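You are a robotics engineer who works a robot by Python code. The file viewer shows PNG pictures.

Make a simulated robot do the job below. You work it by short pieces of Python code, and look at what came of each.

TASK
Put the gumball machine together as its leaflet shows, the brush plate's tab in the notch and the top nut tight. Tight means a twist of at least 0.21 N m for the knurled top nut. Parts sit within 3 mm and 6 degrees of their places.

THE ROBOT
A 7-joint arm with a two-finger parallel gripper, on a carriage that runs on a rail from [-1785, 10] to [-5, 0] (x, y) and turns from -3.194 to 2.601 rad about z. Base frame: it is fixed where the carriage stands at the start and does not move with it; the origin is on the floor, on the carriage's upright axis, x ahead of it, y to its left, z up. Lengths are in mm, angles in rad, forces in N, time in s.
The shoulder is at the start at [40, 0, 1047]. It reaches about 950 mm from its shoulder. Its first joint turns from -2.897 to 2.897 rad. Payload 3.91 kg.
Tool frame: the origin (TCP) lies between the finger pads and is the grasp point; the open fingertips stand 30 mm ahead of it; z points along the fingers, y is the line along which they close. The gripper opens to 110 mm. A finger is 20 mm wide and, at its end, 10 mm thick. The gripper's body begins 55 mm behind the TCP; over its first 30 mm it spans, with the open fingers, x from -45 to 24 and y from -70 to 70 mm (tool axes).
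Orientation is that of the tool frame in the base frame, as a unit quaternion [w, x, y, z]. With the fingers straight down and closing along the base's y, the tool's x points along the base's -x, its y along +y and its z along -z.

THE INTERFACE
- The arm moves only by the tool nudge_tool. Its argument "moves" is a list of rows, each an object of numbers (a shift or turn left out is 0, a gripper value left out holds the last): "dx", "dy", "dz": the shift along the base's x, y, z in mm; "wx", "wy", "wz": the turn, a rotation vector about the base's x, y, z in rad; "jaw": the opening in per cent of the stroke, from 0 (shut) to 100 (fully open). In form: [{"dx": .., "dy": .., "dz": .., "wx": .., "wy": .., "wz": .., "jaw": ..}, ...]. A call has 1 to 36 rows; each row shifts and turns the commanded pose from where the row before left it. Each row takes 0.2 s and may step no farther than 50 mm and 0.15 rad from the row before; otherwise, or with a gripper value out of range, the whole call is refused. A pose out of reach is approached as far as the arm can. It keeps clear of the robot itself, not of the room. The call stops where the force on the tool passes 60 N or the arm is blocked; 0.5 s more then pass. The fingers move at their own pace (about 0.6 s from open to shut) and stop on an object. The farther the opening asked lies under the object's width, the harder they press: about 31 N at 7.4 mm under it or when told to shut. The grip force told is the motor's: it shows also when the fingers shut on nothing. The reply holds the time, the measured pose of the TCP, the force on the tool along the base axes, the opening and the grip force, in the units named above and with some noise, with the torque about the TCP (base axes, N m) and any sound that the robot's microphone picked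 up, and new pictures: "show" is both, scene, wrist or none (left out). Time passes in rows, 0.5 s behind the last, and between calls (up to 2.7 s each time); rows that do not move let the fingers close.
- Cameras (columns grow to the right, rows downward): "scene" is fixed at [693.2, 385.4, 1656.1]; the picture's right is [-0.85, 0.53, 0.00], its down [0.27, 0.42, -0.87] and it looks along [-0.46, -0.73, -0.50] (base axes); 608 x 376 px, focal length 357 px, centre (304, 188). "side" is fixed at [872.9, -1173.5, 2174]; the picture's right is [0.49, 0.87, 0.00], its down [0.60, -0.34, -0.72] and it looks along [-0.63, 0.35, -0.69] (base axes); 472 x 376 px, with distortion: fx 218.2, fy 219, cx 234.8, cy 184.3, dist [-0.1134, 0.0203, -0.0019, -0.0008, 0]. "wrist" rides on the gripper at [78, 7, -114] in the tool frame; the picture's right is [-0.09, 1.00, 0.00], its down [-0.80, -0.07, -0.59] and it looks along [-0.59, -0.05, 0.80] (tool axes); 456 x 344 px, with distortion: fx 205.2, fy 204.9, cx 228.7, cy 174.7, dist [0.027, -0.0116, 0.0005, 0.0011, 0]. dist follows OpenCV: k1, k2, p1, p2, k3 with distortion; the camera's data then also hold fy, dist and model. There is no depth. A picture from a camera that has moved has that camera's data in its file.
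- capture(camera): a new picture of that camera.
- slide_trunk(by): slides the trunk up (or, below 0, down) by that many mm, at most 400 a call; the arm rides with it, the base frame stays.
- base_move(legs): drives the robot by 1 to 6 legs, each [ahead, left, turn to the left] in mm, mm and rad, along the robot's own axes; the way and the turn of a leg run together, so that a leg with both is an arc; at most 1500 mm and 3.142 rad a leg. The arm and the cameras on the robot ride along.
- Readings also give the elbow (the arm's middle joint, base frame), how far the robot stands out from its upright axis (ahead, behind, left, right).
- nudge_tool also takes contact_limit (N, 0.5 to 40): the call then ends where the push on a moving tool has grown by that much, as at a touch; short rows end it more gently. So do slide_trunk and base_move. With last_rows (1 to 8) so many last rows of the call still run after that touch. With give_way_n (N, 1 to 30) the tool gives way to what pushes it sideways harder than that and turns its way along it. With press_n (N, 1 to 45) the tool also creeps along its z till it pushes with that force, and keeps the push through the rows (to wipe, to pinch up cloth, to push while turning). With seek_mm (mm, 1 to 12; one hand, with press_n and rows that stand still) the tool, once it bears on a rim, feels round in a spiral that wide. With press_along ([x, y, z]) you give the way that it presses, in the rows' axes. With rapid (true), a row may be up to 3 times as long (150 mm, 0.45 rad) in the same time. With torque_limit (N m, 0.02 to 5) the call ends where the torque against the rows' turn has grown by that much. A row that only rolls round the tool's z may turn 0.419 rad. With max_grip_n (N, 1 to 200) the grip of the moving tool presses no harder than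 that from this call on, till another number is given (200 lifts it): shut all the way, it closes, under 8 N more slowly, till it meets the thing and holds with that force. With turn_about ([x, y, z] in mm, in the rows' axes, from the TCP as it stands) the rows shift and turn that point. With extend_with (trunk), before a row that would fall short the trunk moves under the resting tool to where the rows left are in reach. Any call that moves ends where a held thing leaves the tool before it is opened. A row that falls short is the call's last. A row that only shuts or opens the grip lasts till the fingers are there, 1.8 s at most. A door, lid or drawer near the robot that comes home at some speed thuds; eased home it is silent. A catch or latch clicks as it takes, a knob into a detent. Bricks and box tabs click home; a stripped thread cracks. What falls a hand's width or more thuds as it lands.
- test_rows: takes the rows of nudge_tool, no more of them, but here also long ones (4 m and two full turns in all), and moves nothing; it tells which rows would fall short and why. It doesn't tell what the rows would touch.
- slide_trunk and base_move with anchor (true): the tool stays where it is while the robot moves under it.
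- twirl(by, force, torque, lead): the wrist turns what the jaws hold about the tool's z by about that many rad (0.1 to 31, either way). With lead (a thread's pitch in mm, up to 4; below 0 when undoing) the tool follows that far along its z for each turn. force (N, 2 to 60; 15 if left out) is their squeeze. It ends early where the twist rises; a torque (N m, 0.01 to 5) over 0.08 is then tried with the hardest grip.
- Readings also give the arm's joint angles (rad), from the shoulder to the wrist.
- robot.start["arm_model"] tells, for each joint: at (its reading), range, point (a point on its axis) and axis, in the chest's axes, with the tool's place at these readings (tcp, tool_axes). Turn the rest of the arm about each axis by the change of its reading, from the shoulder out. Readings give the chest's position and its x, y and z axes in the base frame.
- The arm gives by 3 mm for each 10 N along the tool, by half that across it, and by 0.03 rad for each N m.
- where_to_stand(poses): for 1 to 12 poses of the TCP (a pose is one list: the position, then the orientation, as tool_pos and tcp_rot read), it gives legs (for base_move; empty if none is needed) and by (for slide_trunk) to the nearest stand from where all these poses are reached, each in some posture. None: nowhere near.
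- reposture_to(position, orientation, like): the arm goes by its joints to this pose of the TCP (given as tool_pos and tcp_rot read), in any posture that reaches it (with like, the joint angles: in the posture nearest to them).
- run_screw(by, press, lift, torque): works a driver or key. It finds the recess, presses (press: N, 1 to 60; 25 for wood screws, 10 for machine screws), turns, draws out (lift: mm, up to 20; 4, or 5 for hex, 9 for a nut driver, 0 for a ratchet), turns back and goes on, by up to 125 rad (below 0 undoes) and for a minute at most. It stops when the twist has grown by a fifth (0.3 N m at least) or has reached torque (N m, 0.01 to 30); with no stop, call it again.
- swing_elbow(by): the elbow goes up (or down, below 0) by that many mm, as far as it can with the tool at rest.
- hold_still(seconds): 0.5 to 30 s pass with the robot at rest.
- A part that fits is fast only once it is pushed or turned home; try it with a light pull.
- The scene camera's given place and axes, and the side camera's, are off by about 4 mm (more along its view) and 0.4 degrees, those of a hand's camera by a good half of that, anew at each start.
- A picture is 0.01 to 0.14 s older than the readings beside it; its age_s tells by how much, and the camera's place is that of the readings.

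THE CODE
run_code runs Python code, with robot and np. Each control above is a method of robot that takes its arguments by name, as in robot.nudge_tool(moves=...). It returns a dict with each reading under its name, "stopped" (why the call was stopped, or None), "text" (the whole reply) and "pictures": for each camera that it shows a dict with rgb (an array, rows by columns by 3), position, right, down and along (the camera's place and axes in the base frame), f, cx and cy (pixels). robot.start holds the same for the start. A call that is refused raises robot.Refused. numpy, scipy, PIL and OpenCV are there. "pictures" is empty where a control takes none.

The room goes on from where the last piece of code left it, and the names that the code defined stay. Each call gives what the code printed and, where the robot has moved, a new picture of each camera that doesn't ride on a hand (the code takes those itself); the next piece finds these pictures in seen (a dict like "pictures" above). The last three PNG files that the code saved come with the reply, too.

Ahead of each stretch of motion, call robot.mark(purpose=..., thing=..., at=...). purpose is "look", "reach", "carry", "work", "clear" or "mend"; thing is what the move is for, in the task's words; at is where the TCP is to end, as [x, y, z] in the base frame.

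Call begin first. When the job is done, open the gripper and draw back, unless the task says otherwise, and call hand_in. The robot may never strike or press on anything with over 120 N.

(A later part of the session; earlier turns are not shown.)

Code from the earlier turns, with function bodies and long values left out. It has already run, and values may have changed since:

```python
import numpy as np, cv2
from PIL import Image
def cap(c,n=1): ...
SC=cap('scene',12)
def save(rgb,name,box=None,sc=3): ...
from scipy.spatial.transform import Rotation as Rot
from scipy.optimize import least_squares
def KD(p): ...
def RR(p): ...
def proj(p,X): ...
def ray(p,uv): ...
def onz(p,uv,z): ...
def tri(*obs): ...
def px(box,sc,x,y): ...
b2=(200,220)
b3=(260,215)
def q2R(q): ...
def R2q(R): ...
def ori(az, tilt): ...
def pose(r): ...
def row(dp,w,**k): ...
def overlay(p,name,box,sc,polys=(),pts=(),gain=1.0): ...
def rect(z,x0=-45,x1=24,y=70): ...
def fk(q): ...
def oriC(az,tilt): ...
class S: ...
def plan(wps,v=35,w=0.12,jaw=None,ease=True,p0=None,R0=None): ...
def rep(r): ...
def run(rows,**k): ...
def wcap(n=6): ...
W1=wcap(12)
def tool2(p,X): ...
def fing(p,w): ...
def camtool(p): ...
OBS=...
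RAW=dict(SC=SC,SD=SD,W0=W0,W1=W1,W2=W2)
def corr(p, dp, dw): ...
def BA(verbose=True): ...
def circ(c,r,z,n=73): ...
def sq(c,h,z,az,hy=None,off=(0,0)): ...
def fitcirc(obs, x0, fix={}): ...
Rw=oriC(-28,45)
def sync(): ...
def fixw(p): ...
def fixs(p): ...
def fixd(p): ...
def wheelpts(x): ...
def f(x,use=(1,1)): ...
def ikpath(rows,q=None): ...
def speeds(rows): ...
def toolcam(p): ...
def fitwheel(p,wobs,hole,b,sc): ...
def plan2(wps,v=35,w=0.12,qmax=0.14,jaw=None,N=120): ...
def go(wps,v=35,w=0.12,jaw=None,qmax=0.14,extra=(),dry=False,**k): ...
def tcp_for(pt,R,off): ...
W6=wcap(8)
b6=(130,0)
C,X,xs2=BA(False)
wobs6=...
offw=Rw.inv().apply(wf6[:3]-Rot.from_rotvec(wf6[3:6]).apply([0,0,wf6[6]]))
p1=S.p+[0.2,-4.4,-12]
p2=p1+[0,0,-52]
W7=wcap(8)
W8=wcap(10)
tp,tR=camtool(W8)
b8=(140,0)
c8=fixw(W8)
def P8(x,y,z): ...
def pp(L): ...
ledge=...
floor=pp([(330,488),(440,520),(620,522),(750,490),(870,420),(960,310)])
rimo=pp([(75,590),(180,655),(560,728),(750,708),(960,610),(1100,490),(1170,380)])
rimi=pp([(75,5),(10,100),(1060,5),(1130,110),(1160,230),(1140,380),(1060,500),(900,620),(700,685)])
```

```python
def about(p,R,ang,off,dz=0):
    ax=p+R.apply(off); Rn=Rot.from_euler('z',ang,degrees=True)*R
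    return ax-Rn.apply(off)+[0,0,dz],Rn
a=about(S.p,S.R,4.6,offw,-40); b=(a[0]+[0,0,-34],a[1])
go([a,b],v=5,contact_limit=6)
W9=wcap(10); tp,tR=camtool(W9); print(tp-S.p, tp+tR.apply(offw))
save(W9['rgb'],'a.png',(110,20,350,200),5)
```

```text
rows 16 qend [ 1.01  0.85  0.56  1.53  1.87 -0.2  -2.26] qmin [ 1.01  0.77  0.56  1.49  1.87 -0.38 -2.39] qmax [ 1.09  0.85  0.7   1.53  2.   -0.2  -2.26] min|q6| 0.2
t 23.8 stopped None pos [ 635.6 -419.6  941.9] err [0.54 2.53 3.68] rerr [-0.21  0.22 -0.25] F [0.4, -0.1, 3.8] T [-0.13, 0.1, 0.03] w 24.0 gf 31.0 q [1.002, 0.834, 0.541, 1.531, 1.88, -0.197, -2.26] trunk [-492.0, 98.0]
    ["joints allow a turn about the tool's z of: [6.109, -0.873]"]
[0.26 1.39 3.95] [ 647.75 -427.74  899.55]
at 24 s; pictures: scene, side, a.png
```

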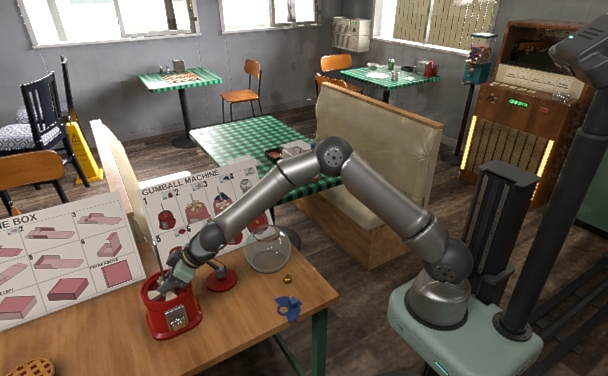

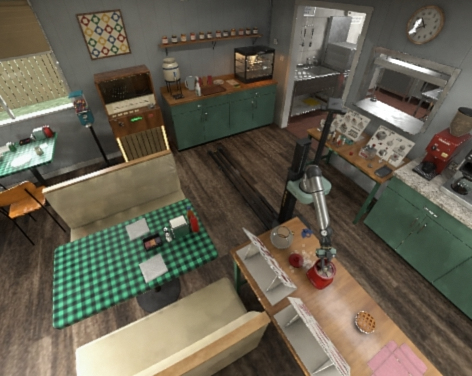

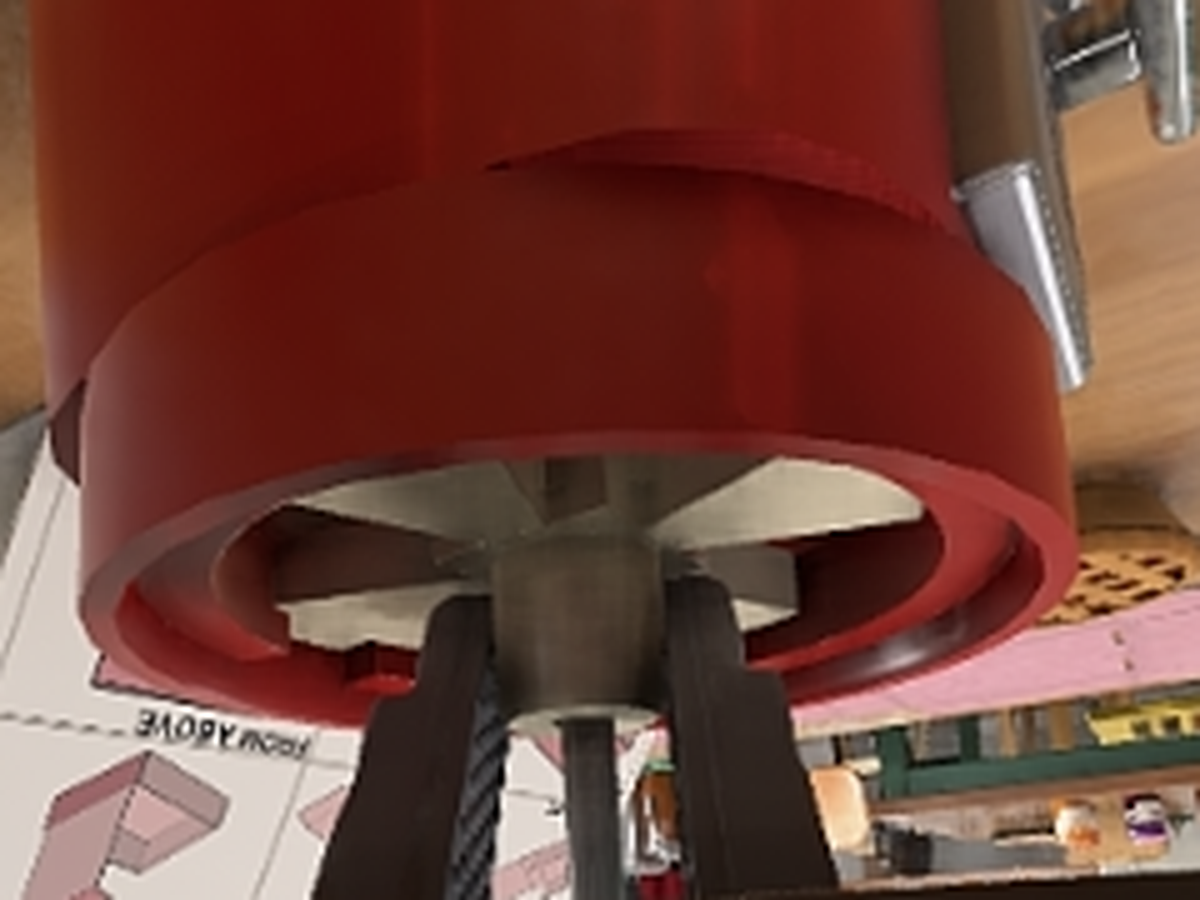

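```python
save(W1['rgb'],'a.png',(268,68,334,124),16)
save(SC['rgb'],'b.png',(270,290,308,326),26)
```

```text
at 24 s; pictures: a.png, b.png
```

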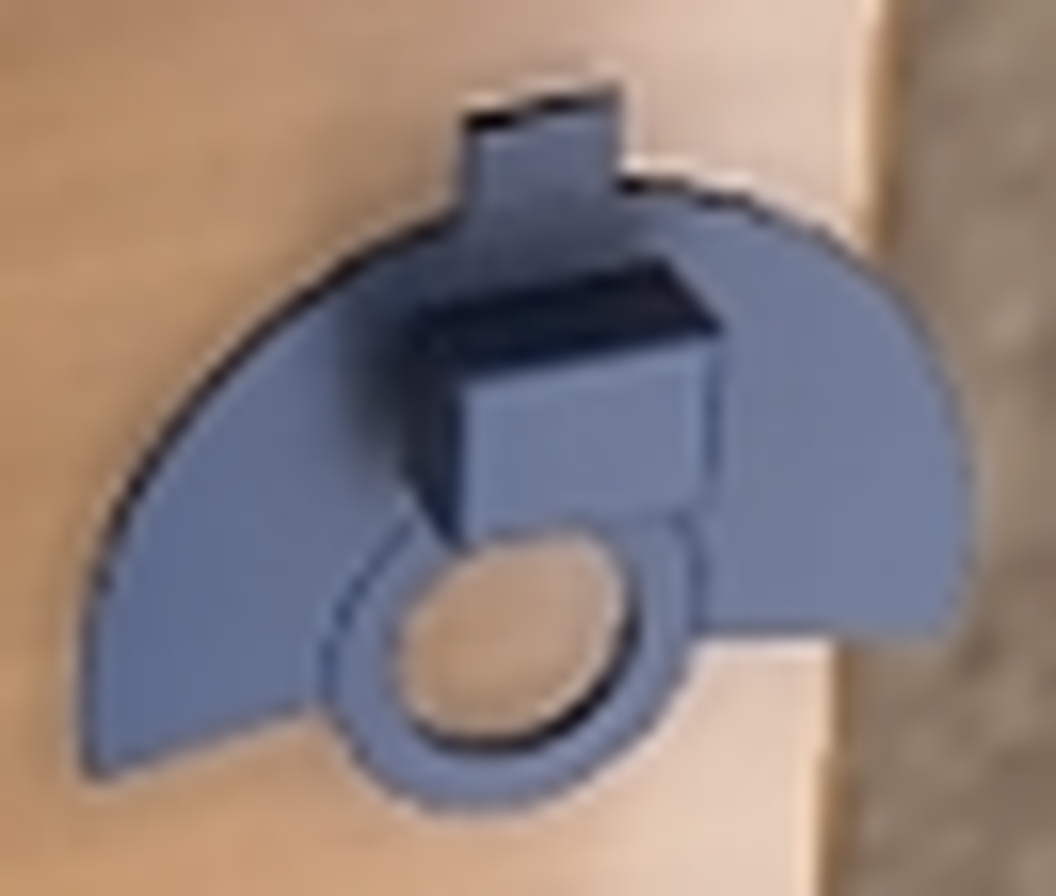

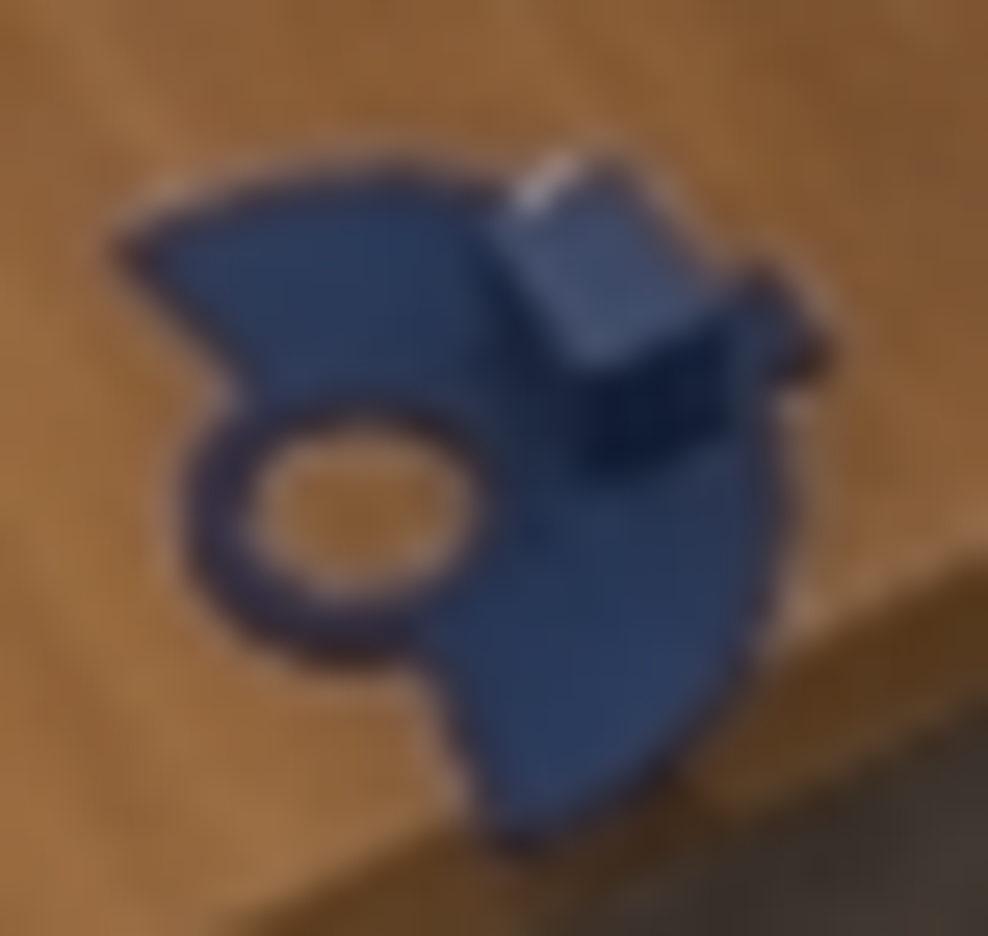

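```python
bp=(268,68);bq=(270,290);c1=C['W1'];cs=C['SC']
def P1(x,y,z): return onz(c1,px(bp,16,x,y),z)
zp=802.5
hole=[px(bp,16,*u) for u in [(400,660),(420,730),(480,757),(560,740),(620,680),(640,610),(615,545),(425,585)]]
ringo=[px(bp,16,*u) for u in [(322,680),(370,780),(480,815),(600,780),(680,690),(703,590),(350,590),(405,520)]]
outer=[px(bp,16,*u) for u in [(95,780),(100,600),(180,450),(320,305),(440,238),(660,195),(800,222),(920,320),(975,480),(950,635)]]
for L,r in ((hole,13),(ringo,21),(outer,50)): print(fitcirc([(c1,L)],[364,-272,zp,r],{2:zp}))
pc=np.array([364.5,-272,0])
print('tab',P1(470,132,zp)-pc,P1(622,100,zp)-pc)
print('block base',P1(415,320,zp)-pc,P1(660,260,zp)-pc)
for n,a,b in [('outL',(463,382),(612,148)),('outR',(722,330),(730,305)),('inL',(465,550),(488,222)),('inR',(712,503),(585,372))]:
    Xb,e=tri((c1,px(bp,16,*a)),(cs,px(bq,26,*b)));print(n,Xb-pc,e,P1(*a,820)-pc)
print('tips',P1(92,782,zp)-pc,P1(945,640,zp)-pc)
```

```text
(array([ 364.49, -272.45,  802.5 ,   13.95]), np.float64(0.1558359938341275))
(array([ 364.56, -273.03,  802.5 ,   21.55]), np.float64(0.15640442366836632))
(array([ 364.74, -271.95,  802.5 ,   49.77]), np.float64(0.1939519700815118))
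tab [-58.6   -5.67 802.5 ] [-58.05   9.71 802.5 ]
block base [-40.36 -11.56 802.5 ] [-40.52  14.09 802.5 ]
outL [-41.27 -12.28 824.3 ] [array([-0.2,  0.4]), array([0.2, 0. ])] [-39.95 -10.82 820.  ]
outR [-40.6   14.11 823.65] [array([-0.,  0.]), array([0., 0.])] [-39.01  15.29 820.  ]
inL [-23.29 -11.56 823.61] [array([ 0., -0.]), array([-0., -0.])] [-21.45 -10.73 820.  ]
inR [-21.91  13.74 823.57] [array([-0.1,  0.2]), array([0.1, 0. ])] [-20.42  15.07 820.  ]
tips [  5.66 -50.08 802.5 ] [ 11.38  47.59 802.5 ]
at 24 s; pictures: none, as the robot has not moved
```

```python
def hv(az): return np.array([np.cos(np.radians(az)),np.sin(np.radians(az)),0])
UP=np.array([0,0,1.])
pc=np.array([364.6,-272.4,802.5]); taz=178.0
Rb=oriC(taz+90,45); zb=Rb.apply([0,0,1])
tip=pc+31.6*hv(taz)-4*hv(taz+90)+12.5*UP; Tb=tip-30*zb; print(Tb)
zt=S.R.apply([0,0,1])
preb=Tb-30*zb+12*UP
wps=[(S.p-55*zt,S.R),(np.array([470,-310,975.]),oriC(-55,45)),(preb,Rb)]
rows,Q=plan2(wps,35,0.12,0.14);print(len(rows));print(Q[::8])
print(robot.test_rows(moves=rows)['text'])
```

```text
[ 333.9  -246.1   836.21]
25
[[ 1.    0.83  0.54  1.53  1.88 -0.2  -2.26]
 [ 1.05  0.77  0.59  1.6   1.91 -0.21 -2.29]
 [ 1.08  0.7   0.59  1.67  1.92 -0.19 -2.27]
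 [ 0.88  0.59  0.32  1.77  1.79 -0.09 -1.96]
 [ 0.43  0.53 -0.24  1.87  1.89  0.08 -1.8 ]
 [ 0.18  0.51 -0.51  1.97  2.11  0.12 -1.88]
 [-0.03  0.51 -0.72  2.06  2.27  0.13 -1.91]
 [-0.21  0.52 -0.88  2.14  2.38  0.12 -1.92]
 [-0.36  0.53 -1.01  2.21  2.46  0.1  -1.9 ]
 [-0.48  0.56 -1.11  2.26  2.54  0.07 -1.85]
 [-0.58  0.61 -1.18  2.31  2.6   0.05 -1.8 ]
 [-0.64  0.66 -1.21  2.36  2.67  0.03 -1.74]
 [-0.68  0.72 -1.22  2.4   2.74  0.01 -1.67]
 [-0.71  0.78 -1.19  2.44  2.81 -0.01 -1.61]
 [-0.72  0.84 -1.15  2.46  2.88 -0.03 -1.54]
 [-0.72  0.9  -1.09  2.48  2.94 -0.05 -1.47]]
every row is in reach
at 24 s; pictures: scene, side
```

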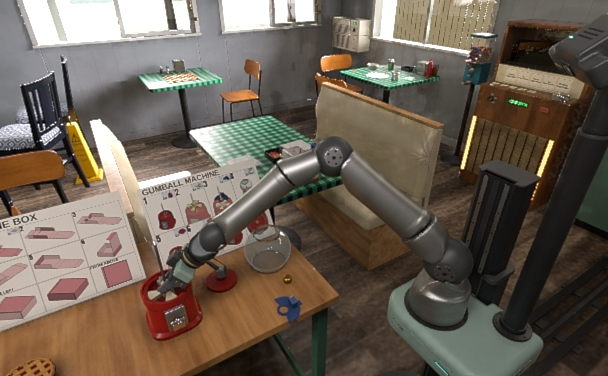

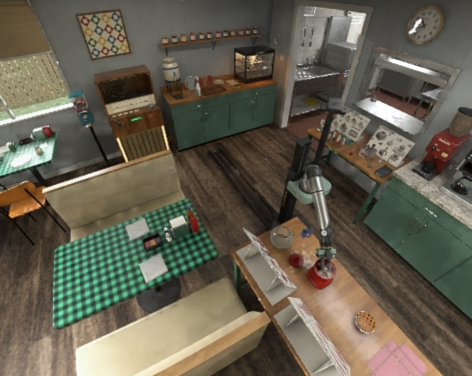

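```python
robot.mark(purpose='clear',thing='wheel',at=(S.p-55*zt).tolist())
run([dict(jaw=38)]+plan2([(S.p-55*zt,S.R)],20)[0])
W10=wcap(6); save(W10['rgb'],'b.png',(130,0,330,160),5)
robot.mark(purpose='reach',thing='brush plate',at=Tb.tolist())
preb=Tb-12*zb+45*UP
go([(np.array([470,-320,975.]),oriC(-55,45)),(np.array([360,-250,915.]),oriC(-86,45)),(preb,Rb)],v=28,w=0.1,qmax=0.12)
W11=wcap(10); print(camtool(W11)[0]-S.p)
def platemodel(c,az):
    z=c[2];R=Rot.from_euler('z',az,degrees=True)
    a=np.radians(np.linspace(-99,99,40))
    out=np.c_[50*np.cos(a),50*np.sin(a),0*a]
    return [circ(c,14,z),circ(c,21.5,z),c+R.apply(out),sq(c,9,z+21.2,az,13,(31.6,0)),sq(c,9,z,az,13,(31.6,0)),sq(c,4.2,z,az,7.7,(54.1,0))]
overlay(fixw(W11),'a.png',(130,0,350,160),5,platemodel(pc,taz))
```

```text
t 25.9 stopped None pos [ 601.5 -399.8  977.4] err [0.92 4.33 0.28] rerr [ 0.07 -0.02  0.18] F [-0.5, 0.4, -0.2] T [0.0, -0.01, 0.02] w 42.2 gf 0.1 q [1.079, 0.703, 0.59, 1.676, 1.897, -0.182, -2.251] trunk [-492.0, 98.0]
    ["joints allow a turn about the tool's z of: [6.109, -0.873]"]
rows 25 qend [-0.71  0.86 -1.15  2.48  2.99 -0.06 -1.58] qmin [-0.71  0.51 -1.21  1.68  1.74 -0.18 -2.25] qmax [ 1.08  0.86  0.59  2.48  2.99  0.14 -1.58] min|q6| 0.0
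t 31.5 stopped None pos [ 333.  -234.3  890.5] err [-1.2   3.32  0.8 ] rerr [-0.18 -0.06  0.36] F [0.1, 0.1, 0.3] T [-0.05, 0.02, 0.0] w 42.2 gf 0.0 q [-0.695, 0.831, -1.124, 2.484, 2.421, -0.07, -1.019] trunk [-492.0, 98.0]
    ["joints allow a turn about the tool's z of: [4.363, -2.618]"]
[-0.83  1.67  1.27]
at 32 s; pictures: scene, side, b.png, a.png
```

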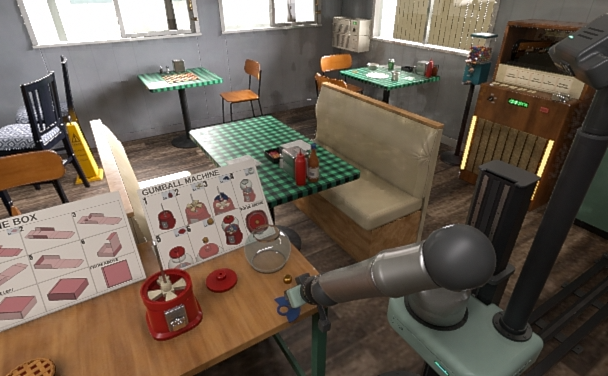

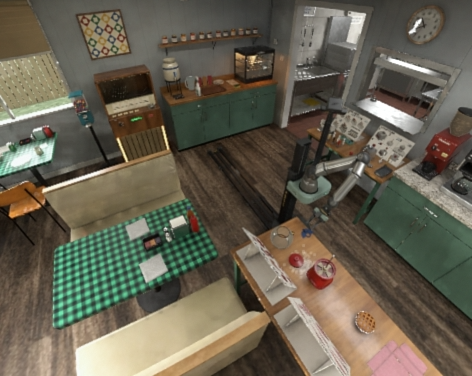

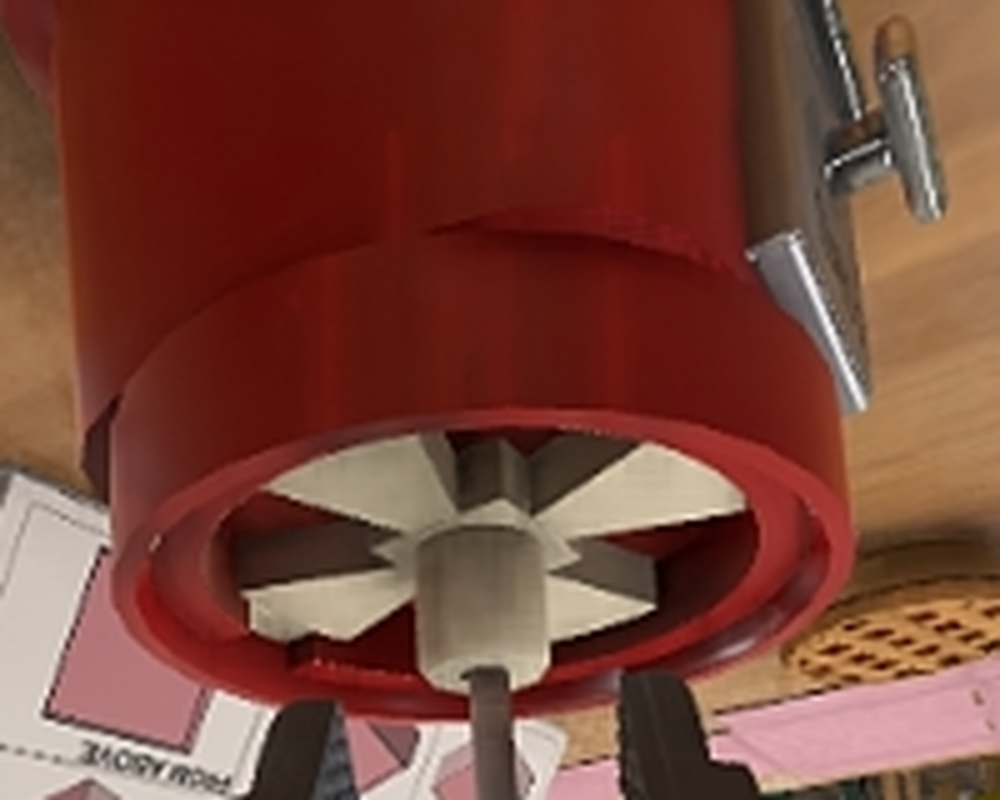

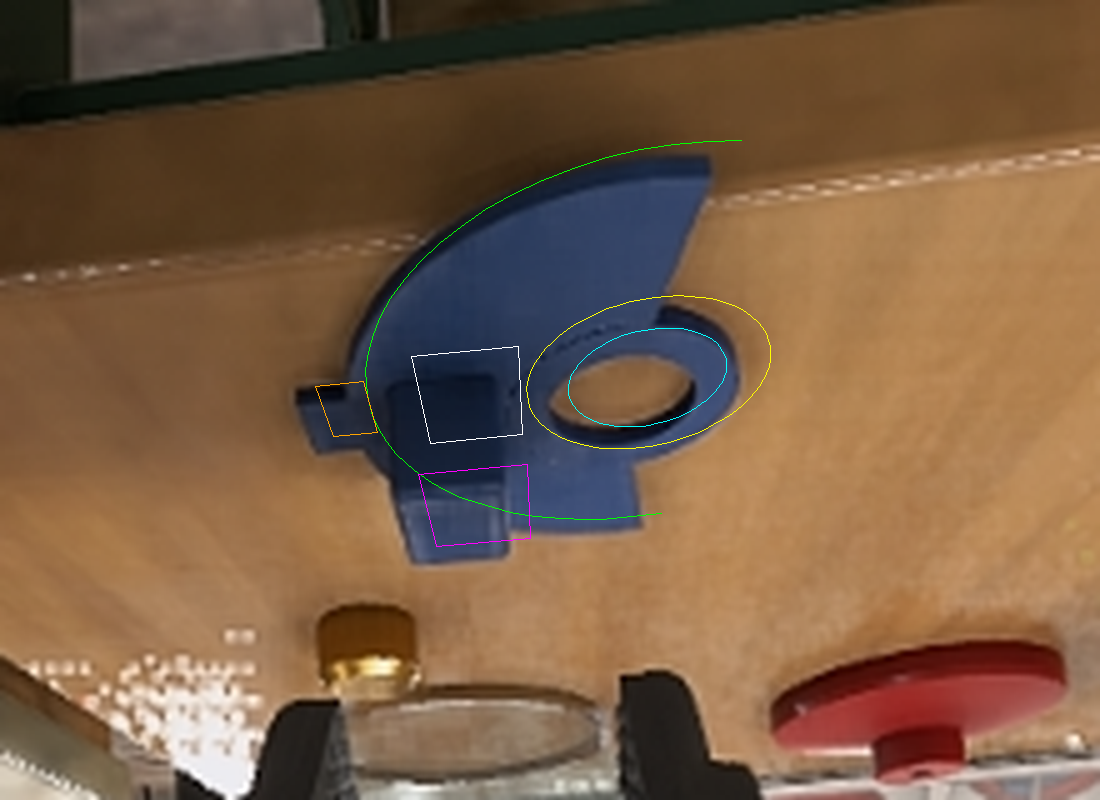

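```python
save(W11['rgb'],'a.png',(180,25,290,120),10)
save(W11['rgb'],'b.png',(175,110,355,170),6)
SC4=cap('scene',8)
save(np.hstack([SC['rgb'][265:330,260:310],SC4['rgb'][265:330,260:310]]),'c.png',None,10)
```

```text
at 32 s; pictures: a.png, b.png, c.png
```

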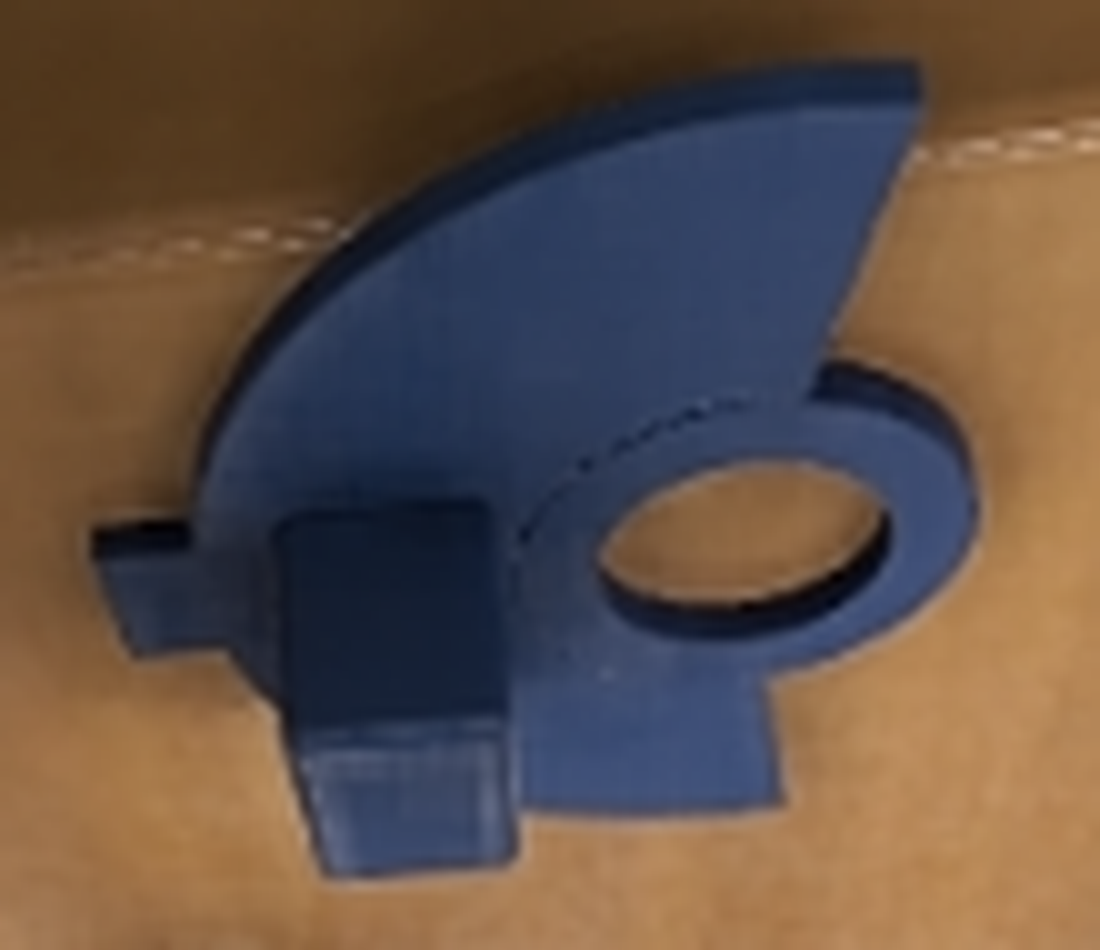

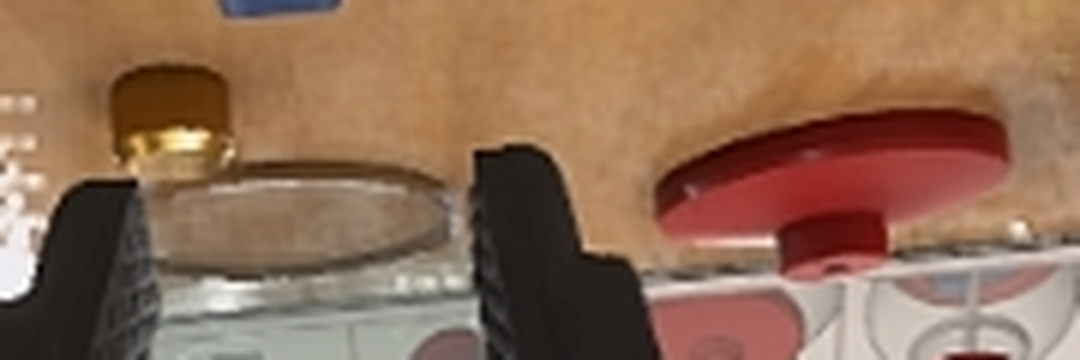

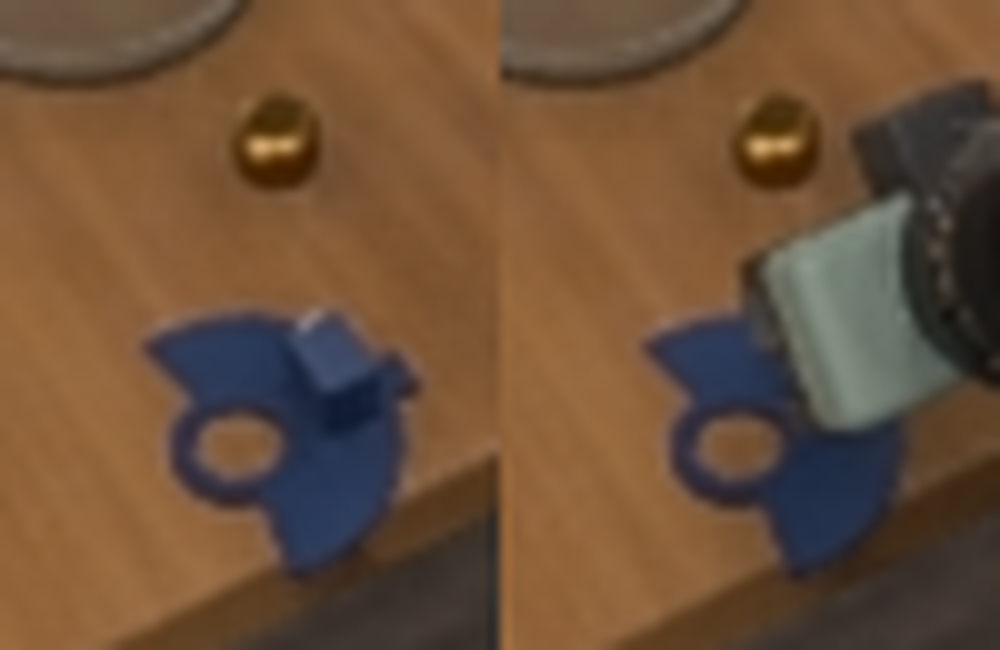

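```python
b11=(180,25)
def fitplate(cam,b,sc,pts,circs,x0,free_tilt=False):
    # x: cx,cy,cz,az,tipang,blockh,(rx,ry)
    def f(x):
        R=Rot.from_euler('z',x[3],degrees=True)
        if free_tilt: R=Rot.from_rotvec(np.radians([x[6],x[7],0]))*R
        ta=np.radians(x[4]);h=x[5]
        M={'tipN':[50*np.cos(ta),-50*np.sin(ta),0],'tipF':[50*np.cos(ta),50*np.sin(ta),0],'tabN':[58.3,-7.7,0],'tabF':[58.3,7.7,0],
           'bNO':[40.6,-13,0],'bNI':[22.6,-13,0],'tNO':[40.6,-13,h],'tNI':[22.6,-13,h],'tFO':[40.6,13,h],'tFI':[22.6,13,h]}
        r=[proj(cam,x[:3]+R.apply(M[k]))[0]-px(b,sc,*u) for k,u in pts.items()]
        for rad,us in circs.items():
            c=proj(cam,x[:3]+R.apply(circ([0,0],rad,0,1441)))
            r.append([np.min(np.linalg.norm(c-px(b,sc,*u),axis=1)) for u in us])
        r.append([(x[4]-98)/3,(x[5]-21)/3])
        return np.concatenate(r)
    s=least_squares(f,np.r_[x0,98,21,[0,0] if free_tilt else []],diff_step=1e-5,x_scale=1.0); print(s.x,np.round(s.fun,1)); return s.x
pts={'tipN':(924,102),'tipF':(787,803),'tabN':(94,561),'tabF':(133,659),'bNO':(274,515),'bNI':(492,497),'tNO':(296,742),'tNI':(513,724),'tFO':(326,884),'tFI':(521,864)}
circs={14:[(597,570),(680,482),(790,456),(870,485),(893,530),(840,602),(720,641),(630,622)],21.5:[(520,548),(585,465),(700,408),(900,425),(982,515),(900,628),(790,678)],50:[(198,530),(260,380),(400,250),(600,145),(800,105),(640,820)]}
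xp=fitplate(fixw(W11),b11,10,pts,circs,[361,-273,805,178])
xp2=fitplate(fixw(W11),b11,10,pts,circs,[361,-273,805,178],True)
print(camtool(W11)[0],W11['tp'],S.p)
```

```text
[ 360.23 -276.35  803.74  177.56   99.65   21.49] [ 0.   0.5 -0.2  0.4  0.   0.4 -0.   0.1  0.9 -0.5 -0.1 -0.6 -0.   0.2 -0.5  0.1  0.8 -0.4 -0.3  0.   0.6  0.4  0.1  0.4  0.7  0.6  0.3  0.4  0.6
  0.4  0.2  1.2  0.3  0.   0.4  0.5  0.6  0.3  0.8  0.6  0.   0.5  0.2]
[ 360.17 -277.03  803.34  177.41   99.81   21.56   -0.37    0.22] [ 0.1  0.3 -0.3  0.6  0.1  0.5  0.   0.3  1.  -0.5 -0.1 -0.6  0.1  0.1 -0.4  0.   0.8 -0.3 -0.3  0.1  0.6  0.5  0.1  0.4  0.5  0.6  0.4  0.5  0.6
  0.4  0.1  1.2  0.1  0.1  0.4  0.3  0.5  0.3  0.7  0.5  0.2  0.6  0.2]
[ 333.37 -235.95  890.96] [ 333.  -234.3  890.5] [ 334.2  -237.62  889.7 ]
at 32 s; pictures: none, as the robot has not moved
```

```python
RAW['W11']=W11
c11=fixw(W11)
OBS['ring']=[('SC',px(b2,9,755,804)),('SD',px(b3,12,577,240)),('W1',proj(c1,pc)[0]),('W11',proj(c11,xp[:3])[0])]
OBS['pl1']=[('SC',px(bq,26,100,243)),('W1',px(bp,16,92,782)),('W11',px(b11,10,787,803))]
OBS['pl2']=[('W1',px(bp,16,945,640)),('W11',px(b11,10,924,102))]
OBS['tabN']=[('W1',px(bp,16,622,100)),('W11',px(b11,10,94,561))]
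OBS['tabF']=[('W1',px(bp,16,470,132)),('W11',px(b11,10,133,659))]
OBS['tNO']=[('W1',px(bp,16,722,330)),('W11',px(b11,10,296,742)),('SC',px(bq,26,730,305))]
OBS['tFO']=[('W1',px(bp,16,463,382)),('W11',px(b11,10,326,884)),('SC',px(bq,26,612,148))]
OBS['tFI']=[('W1',px(bp,16,465,550)),('W11',px(b11,10,521,864)),('SC',px(bq,26,488,222))]
OBS['lidhole']=OBS['lidhole'][:4]+[('W11',px((175,110),6,837,266))]
RAW['W8']=W8
OBS['drive']=OBS['drive'][:3]+[('W8',px(b8,7,559,317))]
C2,X2,xs2=BA()
save(W11['rgb'],'a.png',(160,120,300,210),8)
```

```text
cost 24.068798887674653
[[-1.79  0.14 -1.65 -0.49 -0.36  0.06]
 [-0.56  0.72 -0.42 -0.09 -0.14  0.08]
 [ 1.15 -0.43 -1.94  0.13  0.    0.01]
 [-0.25 -0.1   0.04  0.01 -0.03 -0.  ]
 [ 0.16  0.05  0.2   0.01 -0.01  0.01]
 [-0.45  0.41 -1.06 -0.02  0.03 -0.03]
 [ 0.31 -0.27 -0.09  0.01  0.01  0.  ]
 [ 1.02  0.04 -0.3  -0.    0.01  0.03]
 [-0.4  -0.23 -0.16  0.01 -0.01 -0.01]]
rodtop [ 645.75 -425.21 1080.18] [('SC', [-0.0, -0.2]), ('SD', [-0.1, 0.4]), ('W6', [0.0, -0.0])]
drive [ 645.14 -424.48  909.13] [('SC', [0.0, 0.4]), ('SD', [-0.0, -0.1]), ('W2', [-0.0, 0.3]), ('W8', [-0.0, -0.0])]
lidhole [ 476.46 -484.59  832.31] [('SC', [0.1, 0.1]), ('SD', [0.0, 0.4]), ('W1', [-0.1, -0.1]), ('W2', [0.1, 0.1]), ('W11', [-0.0, 0.1])]
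wheelhole [ 503.22 -321.75  836.37] [('SC', [0.0, 0.1]), ('SD', [0.2, -0.1]), ('W1', [0.1, 0.2]), ('W2', [-0.2, -0.0])]
v1 [ 455.09 -335.99  812.9 ] [('SC', [-0.0, 0.2]), ('W1', [0.3, 0.2]), ('W2', [-0.2, -0.0])]
v2 [ 455.35 -301.77  814.69] [('SC', [0.2, 0.2]), ('W1', [0.1, 0.1]), ('W2', [-0.1, 0.0])]
v3 [ 489.64 -273.39  811.5 ] [('SC', [-0.3, -0.2]), ('W2', [0.0, -0.1])]
v4 [ 522.74 -275.01  812.68] [('SC', [-0.1, -0.2]), ('W1', [-0.6, -0.1]), ('W2', [0.3, -0.0])]
v5 [ 552.09 -307.18  811.96] [('SC', [0.1, -0.0]), ('W1', [-0.4, -0.4]), ('W2', [0.3, 0.2])]
v6 [ 551.25 -340.07  811.29] [('SC', [-0.1, -0.2]), ('W1', [-0.2, 0.1]), ('W2', [0.2, -0.2])]
v7 [ 517.88 -369.38  812.52] [('SC', [-0.1, -0.1]), ('W1', [0.0, 0.0]), ('W2', [0.0, -0.0])]
v8 [ 483.78 -368.14  812.54] [('SC', [-0.0, 0.2]), ('W1', [0.6, -0.1]), ('W2', [-0.3, 0.1])]
ring [ 361.29 -272.48  805.52] [('SC', [0.1, -0.2]), ('SD', [-0.1, -0.4]), ('W1', [-0.0, -0.1]), ('W11', [0.1, -0.0])]
pl1 [ 367.76 -321.86  804.89] [('SC', [0.5, -0.1]), ('W1', [-0.1, 0.1]), ('W11', [0.0, -0.0])]
pl2 [ 371.7  -224.54  804.79] [('W1', [-0.0, -0.7]), ('W11', [0.1, 0.0])]
nut [ 293.46 -369.88  817.72] [('W0', [-0.1, -0.0]), ('W1', [0.1, 0.0]), ('SC', [-0.0, -0.0])]
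globetop [ 305.09 -485.28  926.86] [('SC', [0.0, -0.0]), ('SD', [0.0, 0.0])]
tabN [ 303.88 -262.41  805.24] [('W1', [-0.0, 0.0]), ('W11', [-0.0, -0.0])]
tabF [ 303.27 -277.76  805.43] [('W1', [0.0, -0.0]), ('W11', [0.0, 0.0])]
tNO [ 321.47 -258.05  826.57] [('W1', [0.0, 0.2]), ('W11', [-0.2, -0.0]), ('SC', [-0.3, 0.1])]
tFO [ 319.82 -283.98  827.08] [('W1', [-0.1, -0.1]), ('W11', [0.1, 0.1]), ('SC', [0.3, 0.1])]
tFI [ 338.51 -283.67  827.08] [('W1', [0.1, 0.2]), ('W11', [-0.1, -0.1]), ('SC', [-0.2, -0.1])]
at 32 s; pictures: a.png
```

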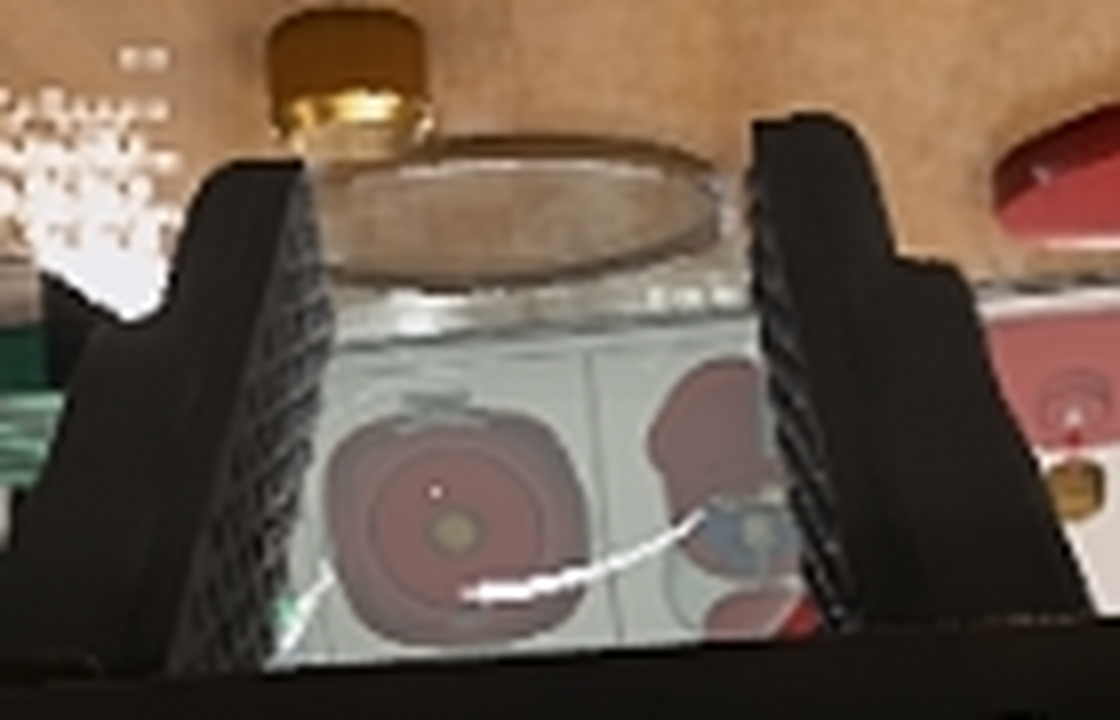

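```python
xs=xs2;C=C2
S.p=0.5*camtool(W11)[0]+0.5*W11['tp']
pc=np.array([361.1,-272.8,805.2]); taz=177.7
Rb=oriC(taz+90,45); zb=Rb.apply([0,0,1])
tip=pc+31.6*hv(taz)-4*hv(taz+90)+12.5*UP; Tb=tip-30*zb; print(Tb)
go([(Tb-3*zb+18*UP,Rb),(Tb,Rb)],v=11,qmax=0.08)
W12=wcap(10); print(camtool(W12)[0]-S.p)
overlay(fixw(W12),'a.png',(150,60,350,200),6,platemodel(pc,taz),gain=1.5)
```

```text
[ 330.54 -246.34  838.91]
rows 6 qend [-0.62  1.04 -1.05  2.46  2.49  0.09 -0.96] qmin [-0.69  0.83 -1.12  2.46  2.42 -0.07 -1.02] qmax [-0.62  1.04 -1.05  2.48  2.49  0.09 -0.96] min|q6| 0.0
t 33.2 stopped None pos [ 332.  -246.6  838.3] err [ 1.46 -0.26 -0.61] rerr [-0.26 -0.08 -0.03] F [0.1, 0.8, -0.1] T [-0.02, -0.02, 0.01] w 42.2 gf 0.1 q [-0.623, 1.037, -1.045, 2.459, 2.461, 0.084, -0.93] trunk [-492.0, 98.0]
    ["joints allow a turn about the tool's z of: [4.363, -2.967]"]
[0.33 0.27 0.34]
at 33 s; pictures: scene, side, a.png
```

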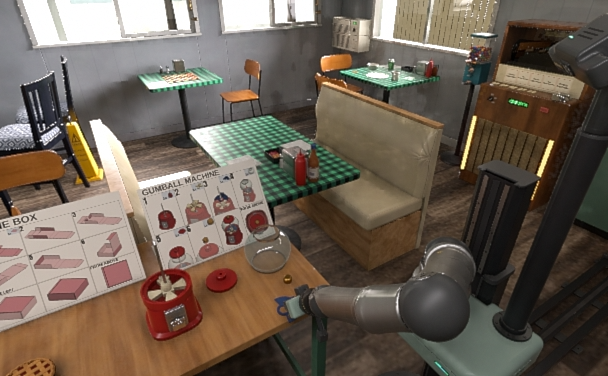

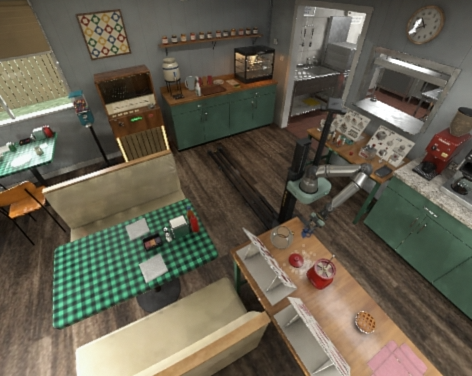

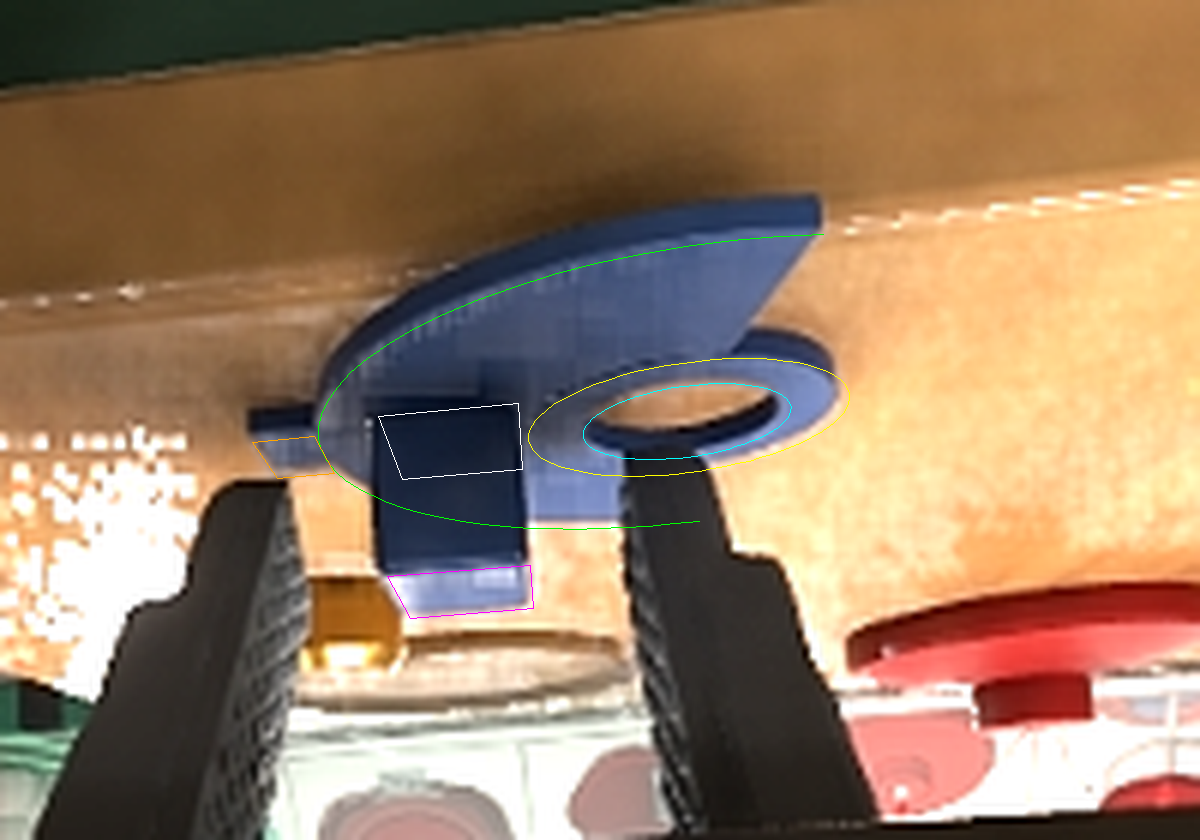

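```python
run([row(-0.8*Rb.apply([0,1,0]),[0,0,0],jaw=22),dict(jaw=0)])
W13=wcap(10); print(camtool(W13)[0]-S.p)
b13=(185,85)
Image.fromarray(np.clip((W13['rgb']/255.)**0.7*255,0,255).astype(np.uint8)).crop((185,85,300,175)).resize((1150,900),Image.LANCZOS).save('a.png')
```

```text
t 33.9 stopped None pos [ 330.2 -246.7  838.2] err [ 0.46 -0.39 -0.71] rerr [-0.26 -0.08 -0.03] F [-0.6, 0.5, 0.2] T [0.02, 0.06, 0.0] w 18.6 gf 31.3 q [-0.621, 1.04, -1.047, 2.461, 2.461, 0.089, -0.93] trunk [-492.0, 98.0]
    ["joints allow a turn about the tool's z of: [4.363, -2.967]"]
[ 0.24 -0.33  0.28]
at 34 s; pictures: scene, side, a.png
```

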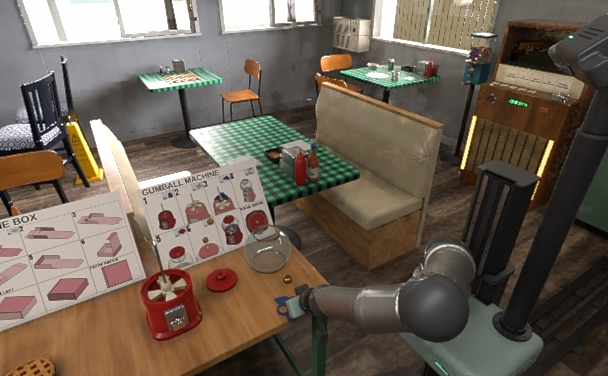

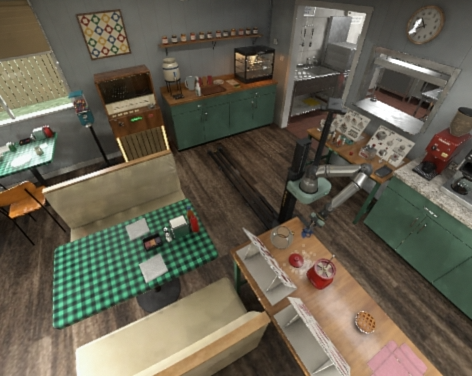

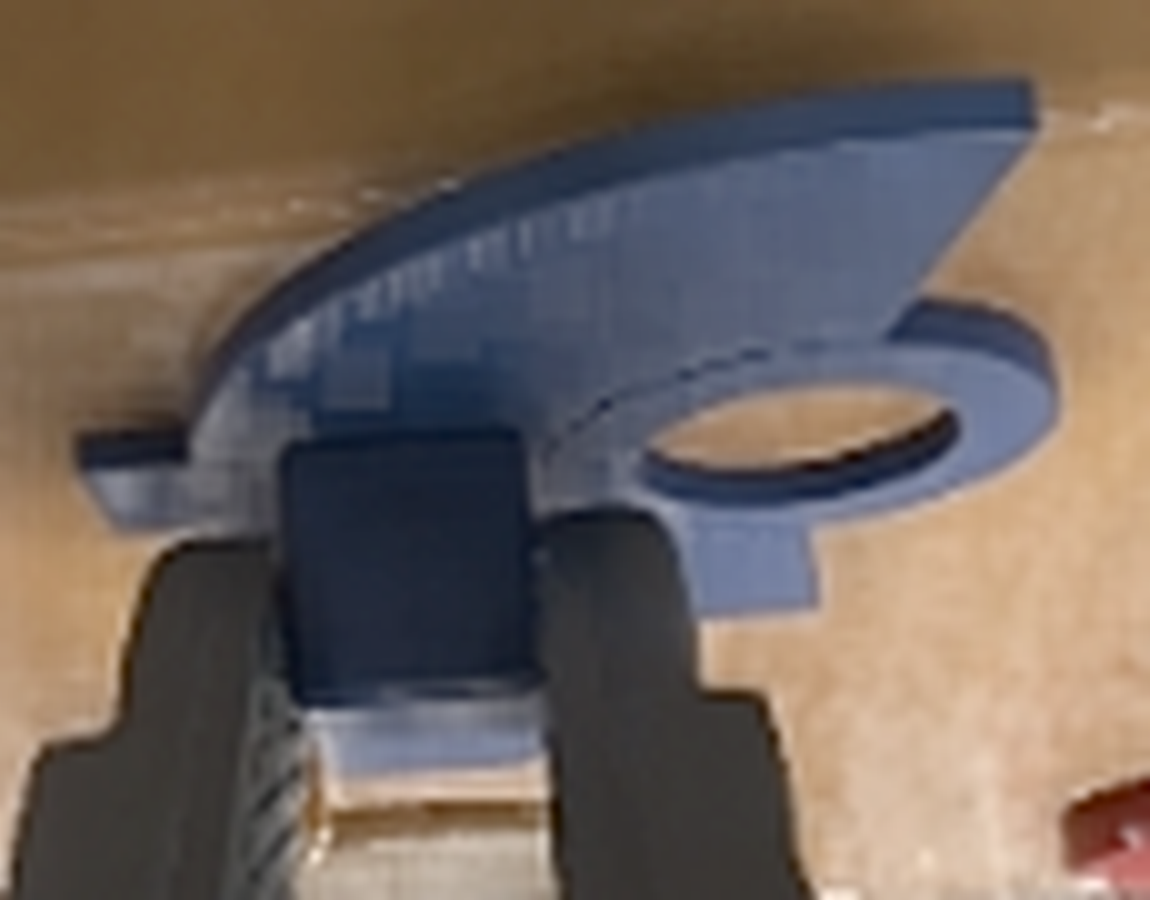

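```python
def nomcam(p,P,R):
    t=toolcam(p);q=dict(t);q['position']=P+R.apply(t['position'])
    for k in('right','down','along'): q[k]=R.apply(t[k])
    return q
pts={'tipN':(1038,129),'tipF':(820,607),'tabN':(77,471),'tabF':(116,529),'bNO':(278,443),'bNI':(525,424),'tNO':(298,712),'tNI':(543,692),'tFO':(330,780),'tFI':(550,763)}
circs={14:[(635,462),(720,402),(850,381),(935,390),(963,420),(900,474),(760,507),(660,497)],21.5:[(545,455),(610,403),(760,353),(950,346),(1057,395),(980,480),(830,524)],50:[(190,455),(260,345),(400,255),(600,185),(850,138),(720,616)]}
cn=nomcam(W13,S.p,S.R)
xp=fitplate(cn,b13,10,pts,circs,[361,-273,805,178]); xp2=fitplate(cn,b13,10,pts,circs,[361,-273,805,178],True)
offb=S.R.inv().apply(xp[:3]-S.p); print(offb, xp[:3]-S.p)
# the wheel in the hand, anew with the better mount: where the rod is for the hand
wf6=fitwheel(W6,wobs6,(485,823),b6,5)
offw2=Rw.inv().apply(wf6[:3]-Rot.from_rotvec(wf6[3:6]).apply([0,0,wf6[6]]))
for p in (W7,W8,W9):
    tp,tR=camtool(p);print(tp+tR.apply(offw2),p['tp']+p['tR'].apply(offw2))
```

```text
[ 360.11 -274.22  803.49  177.28   99.69   22.23] [-0.1  0.2 -0.   0.6  0.   0.2  0.1  0.6  0.9 -1.2 -0.6 -1.2  0.5 -0.3 -0.4 -0.   0.8 -0.  -0.9  0.2  1.   0.2  0.   0.2  0.5  0.6  0.1  0.1  0.6
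  0.6  0.3  0.4  0.7  0.4  0.3  0.3  0.2  0.4  0.5  0.5  0.6  0.6  0.4]
[ 360.08 -274.07  803.48  177.24   99.67   22.14    0.12    0.23] [-0.   0.2 -0.1  0.4 -0.1  0.4  0.1  0.8  0.9 -1.1 -0.6 -1.1  0.5 -0.2 -0.3 -0.   0.8  0.  -0.9  0.1  1.   0.2  0.1  0.1  0.5  0.4  0.   0.1  0.6
  0.6  0.3  0.5  0.7  0.2  0.1  0.4  0.1  0.5  0.6  0.5  0.5  0.6  0.4]
[ 6.19 31.47 43.91] [ 30.37 -27.92 -35.42]
[ 10.91  -6.13 -30.85] [ 0.42 -0.03  0.97] [11.32 25.19] [ 0.1 -0.1 -0.   0.6  0.2 -0.2 -0.2 -0.3  0.   0.1 -0.1 -0.  -0.1  0.3  0.2 -0.2  0.   0.1 -0.1 -0.3  0.  -0. ] tool [12.97 -0.29 30.66]
[ 645.81 -427.09 1039.44] [ 645.29 -425.25 1039.92]
[ 647.42 -425.71  970.3 ] [ 645.72 -426.93  969.8 ]
[ 646.18 -426.89  900.  ] [ 646.37 -425.76  899.71]
at 34 s; pictures: none, as the robot has not moved
```

```python
rod=np.array([646.1,-426.2])
Rq=oriC(1.4,45)
r0=S.p+S.R.apply(offb)
robot.mark(purpose='carry',thing='brush plate',at=tcp_for([*rod,915],Rq,offb).tolist())
Rm1=oriC(-48,45);Rm2=oriC(-8,45)
wps=[(S.p+[2,-2,55],S.R),(tcp_for([480,-335,985],Rm1,offb),Rm1),(tcp_for([585,-405,1095],Rm2,offb),Rm2),(tcp_for([*rod,1102],Rq,offb),Rq)]
go(wps,v=28,w=0.1,qmax=0.14)
W14=wcap(10); tp,tR=camtool(W14); print(tp-S.p, tp+tR.apply(offb))
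overlay(fixw(W14),'a.png',(160,10,330,180),6,[np.array([[*rod,908],[*rod,1080]]),circ(rod,3.5,1080)]+platemodel(tp+tR.apply(offb),271))
```

```text
rows 21 qend [ 0.36  0.88 -0.99  1.06  1.47  1.28 -1.35] qmin [-0.73  0.56 -1.4   1.06  1.44 -0.06 -1.43] qmax [ 0.36  1.04 -0.99  2.5   2.46  1.28 -0.93] min|q6| 0.0
t 38.6 stopped None pos [ 620.2 -457.3 1137.4] err [-0.    1.01 -0.02] rerr [-0.06 -0.03 -0.06] F [-0.8, -1.0, -0.3] T [0.02, -0.04, -0.02] w 18.6 gf 31.1 q [0.361, 0.871, -0.976, 1.068, 1.449, 1.262, -1.349] trunk [-492.0, 98.0]
    ["joints allow a turn about the tool's z of: [4.363, -1.571]"]
[-0.2   0.21  0.12] [ 646.   -426.06 1102.13]
at 39 s; pictures: scene, side, a.png
```

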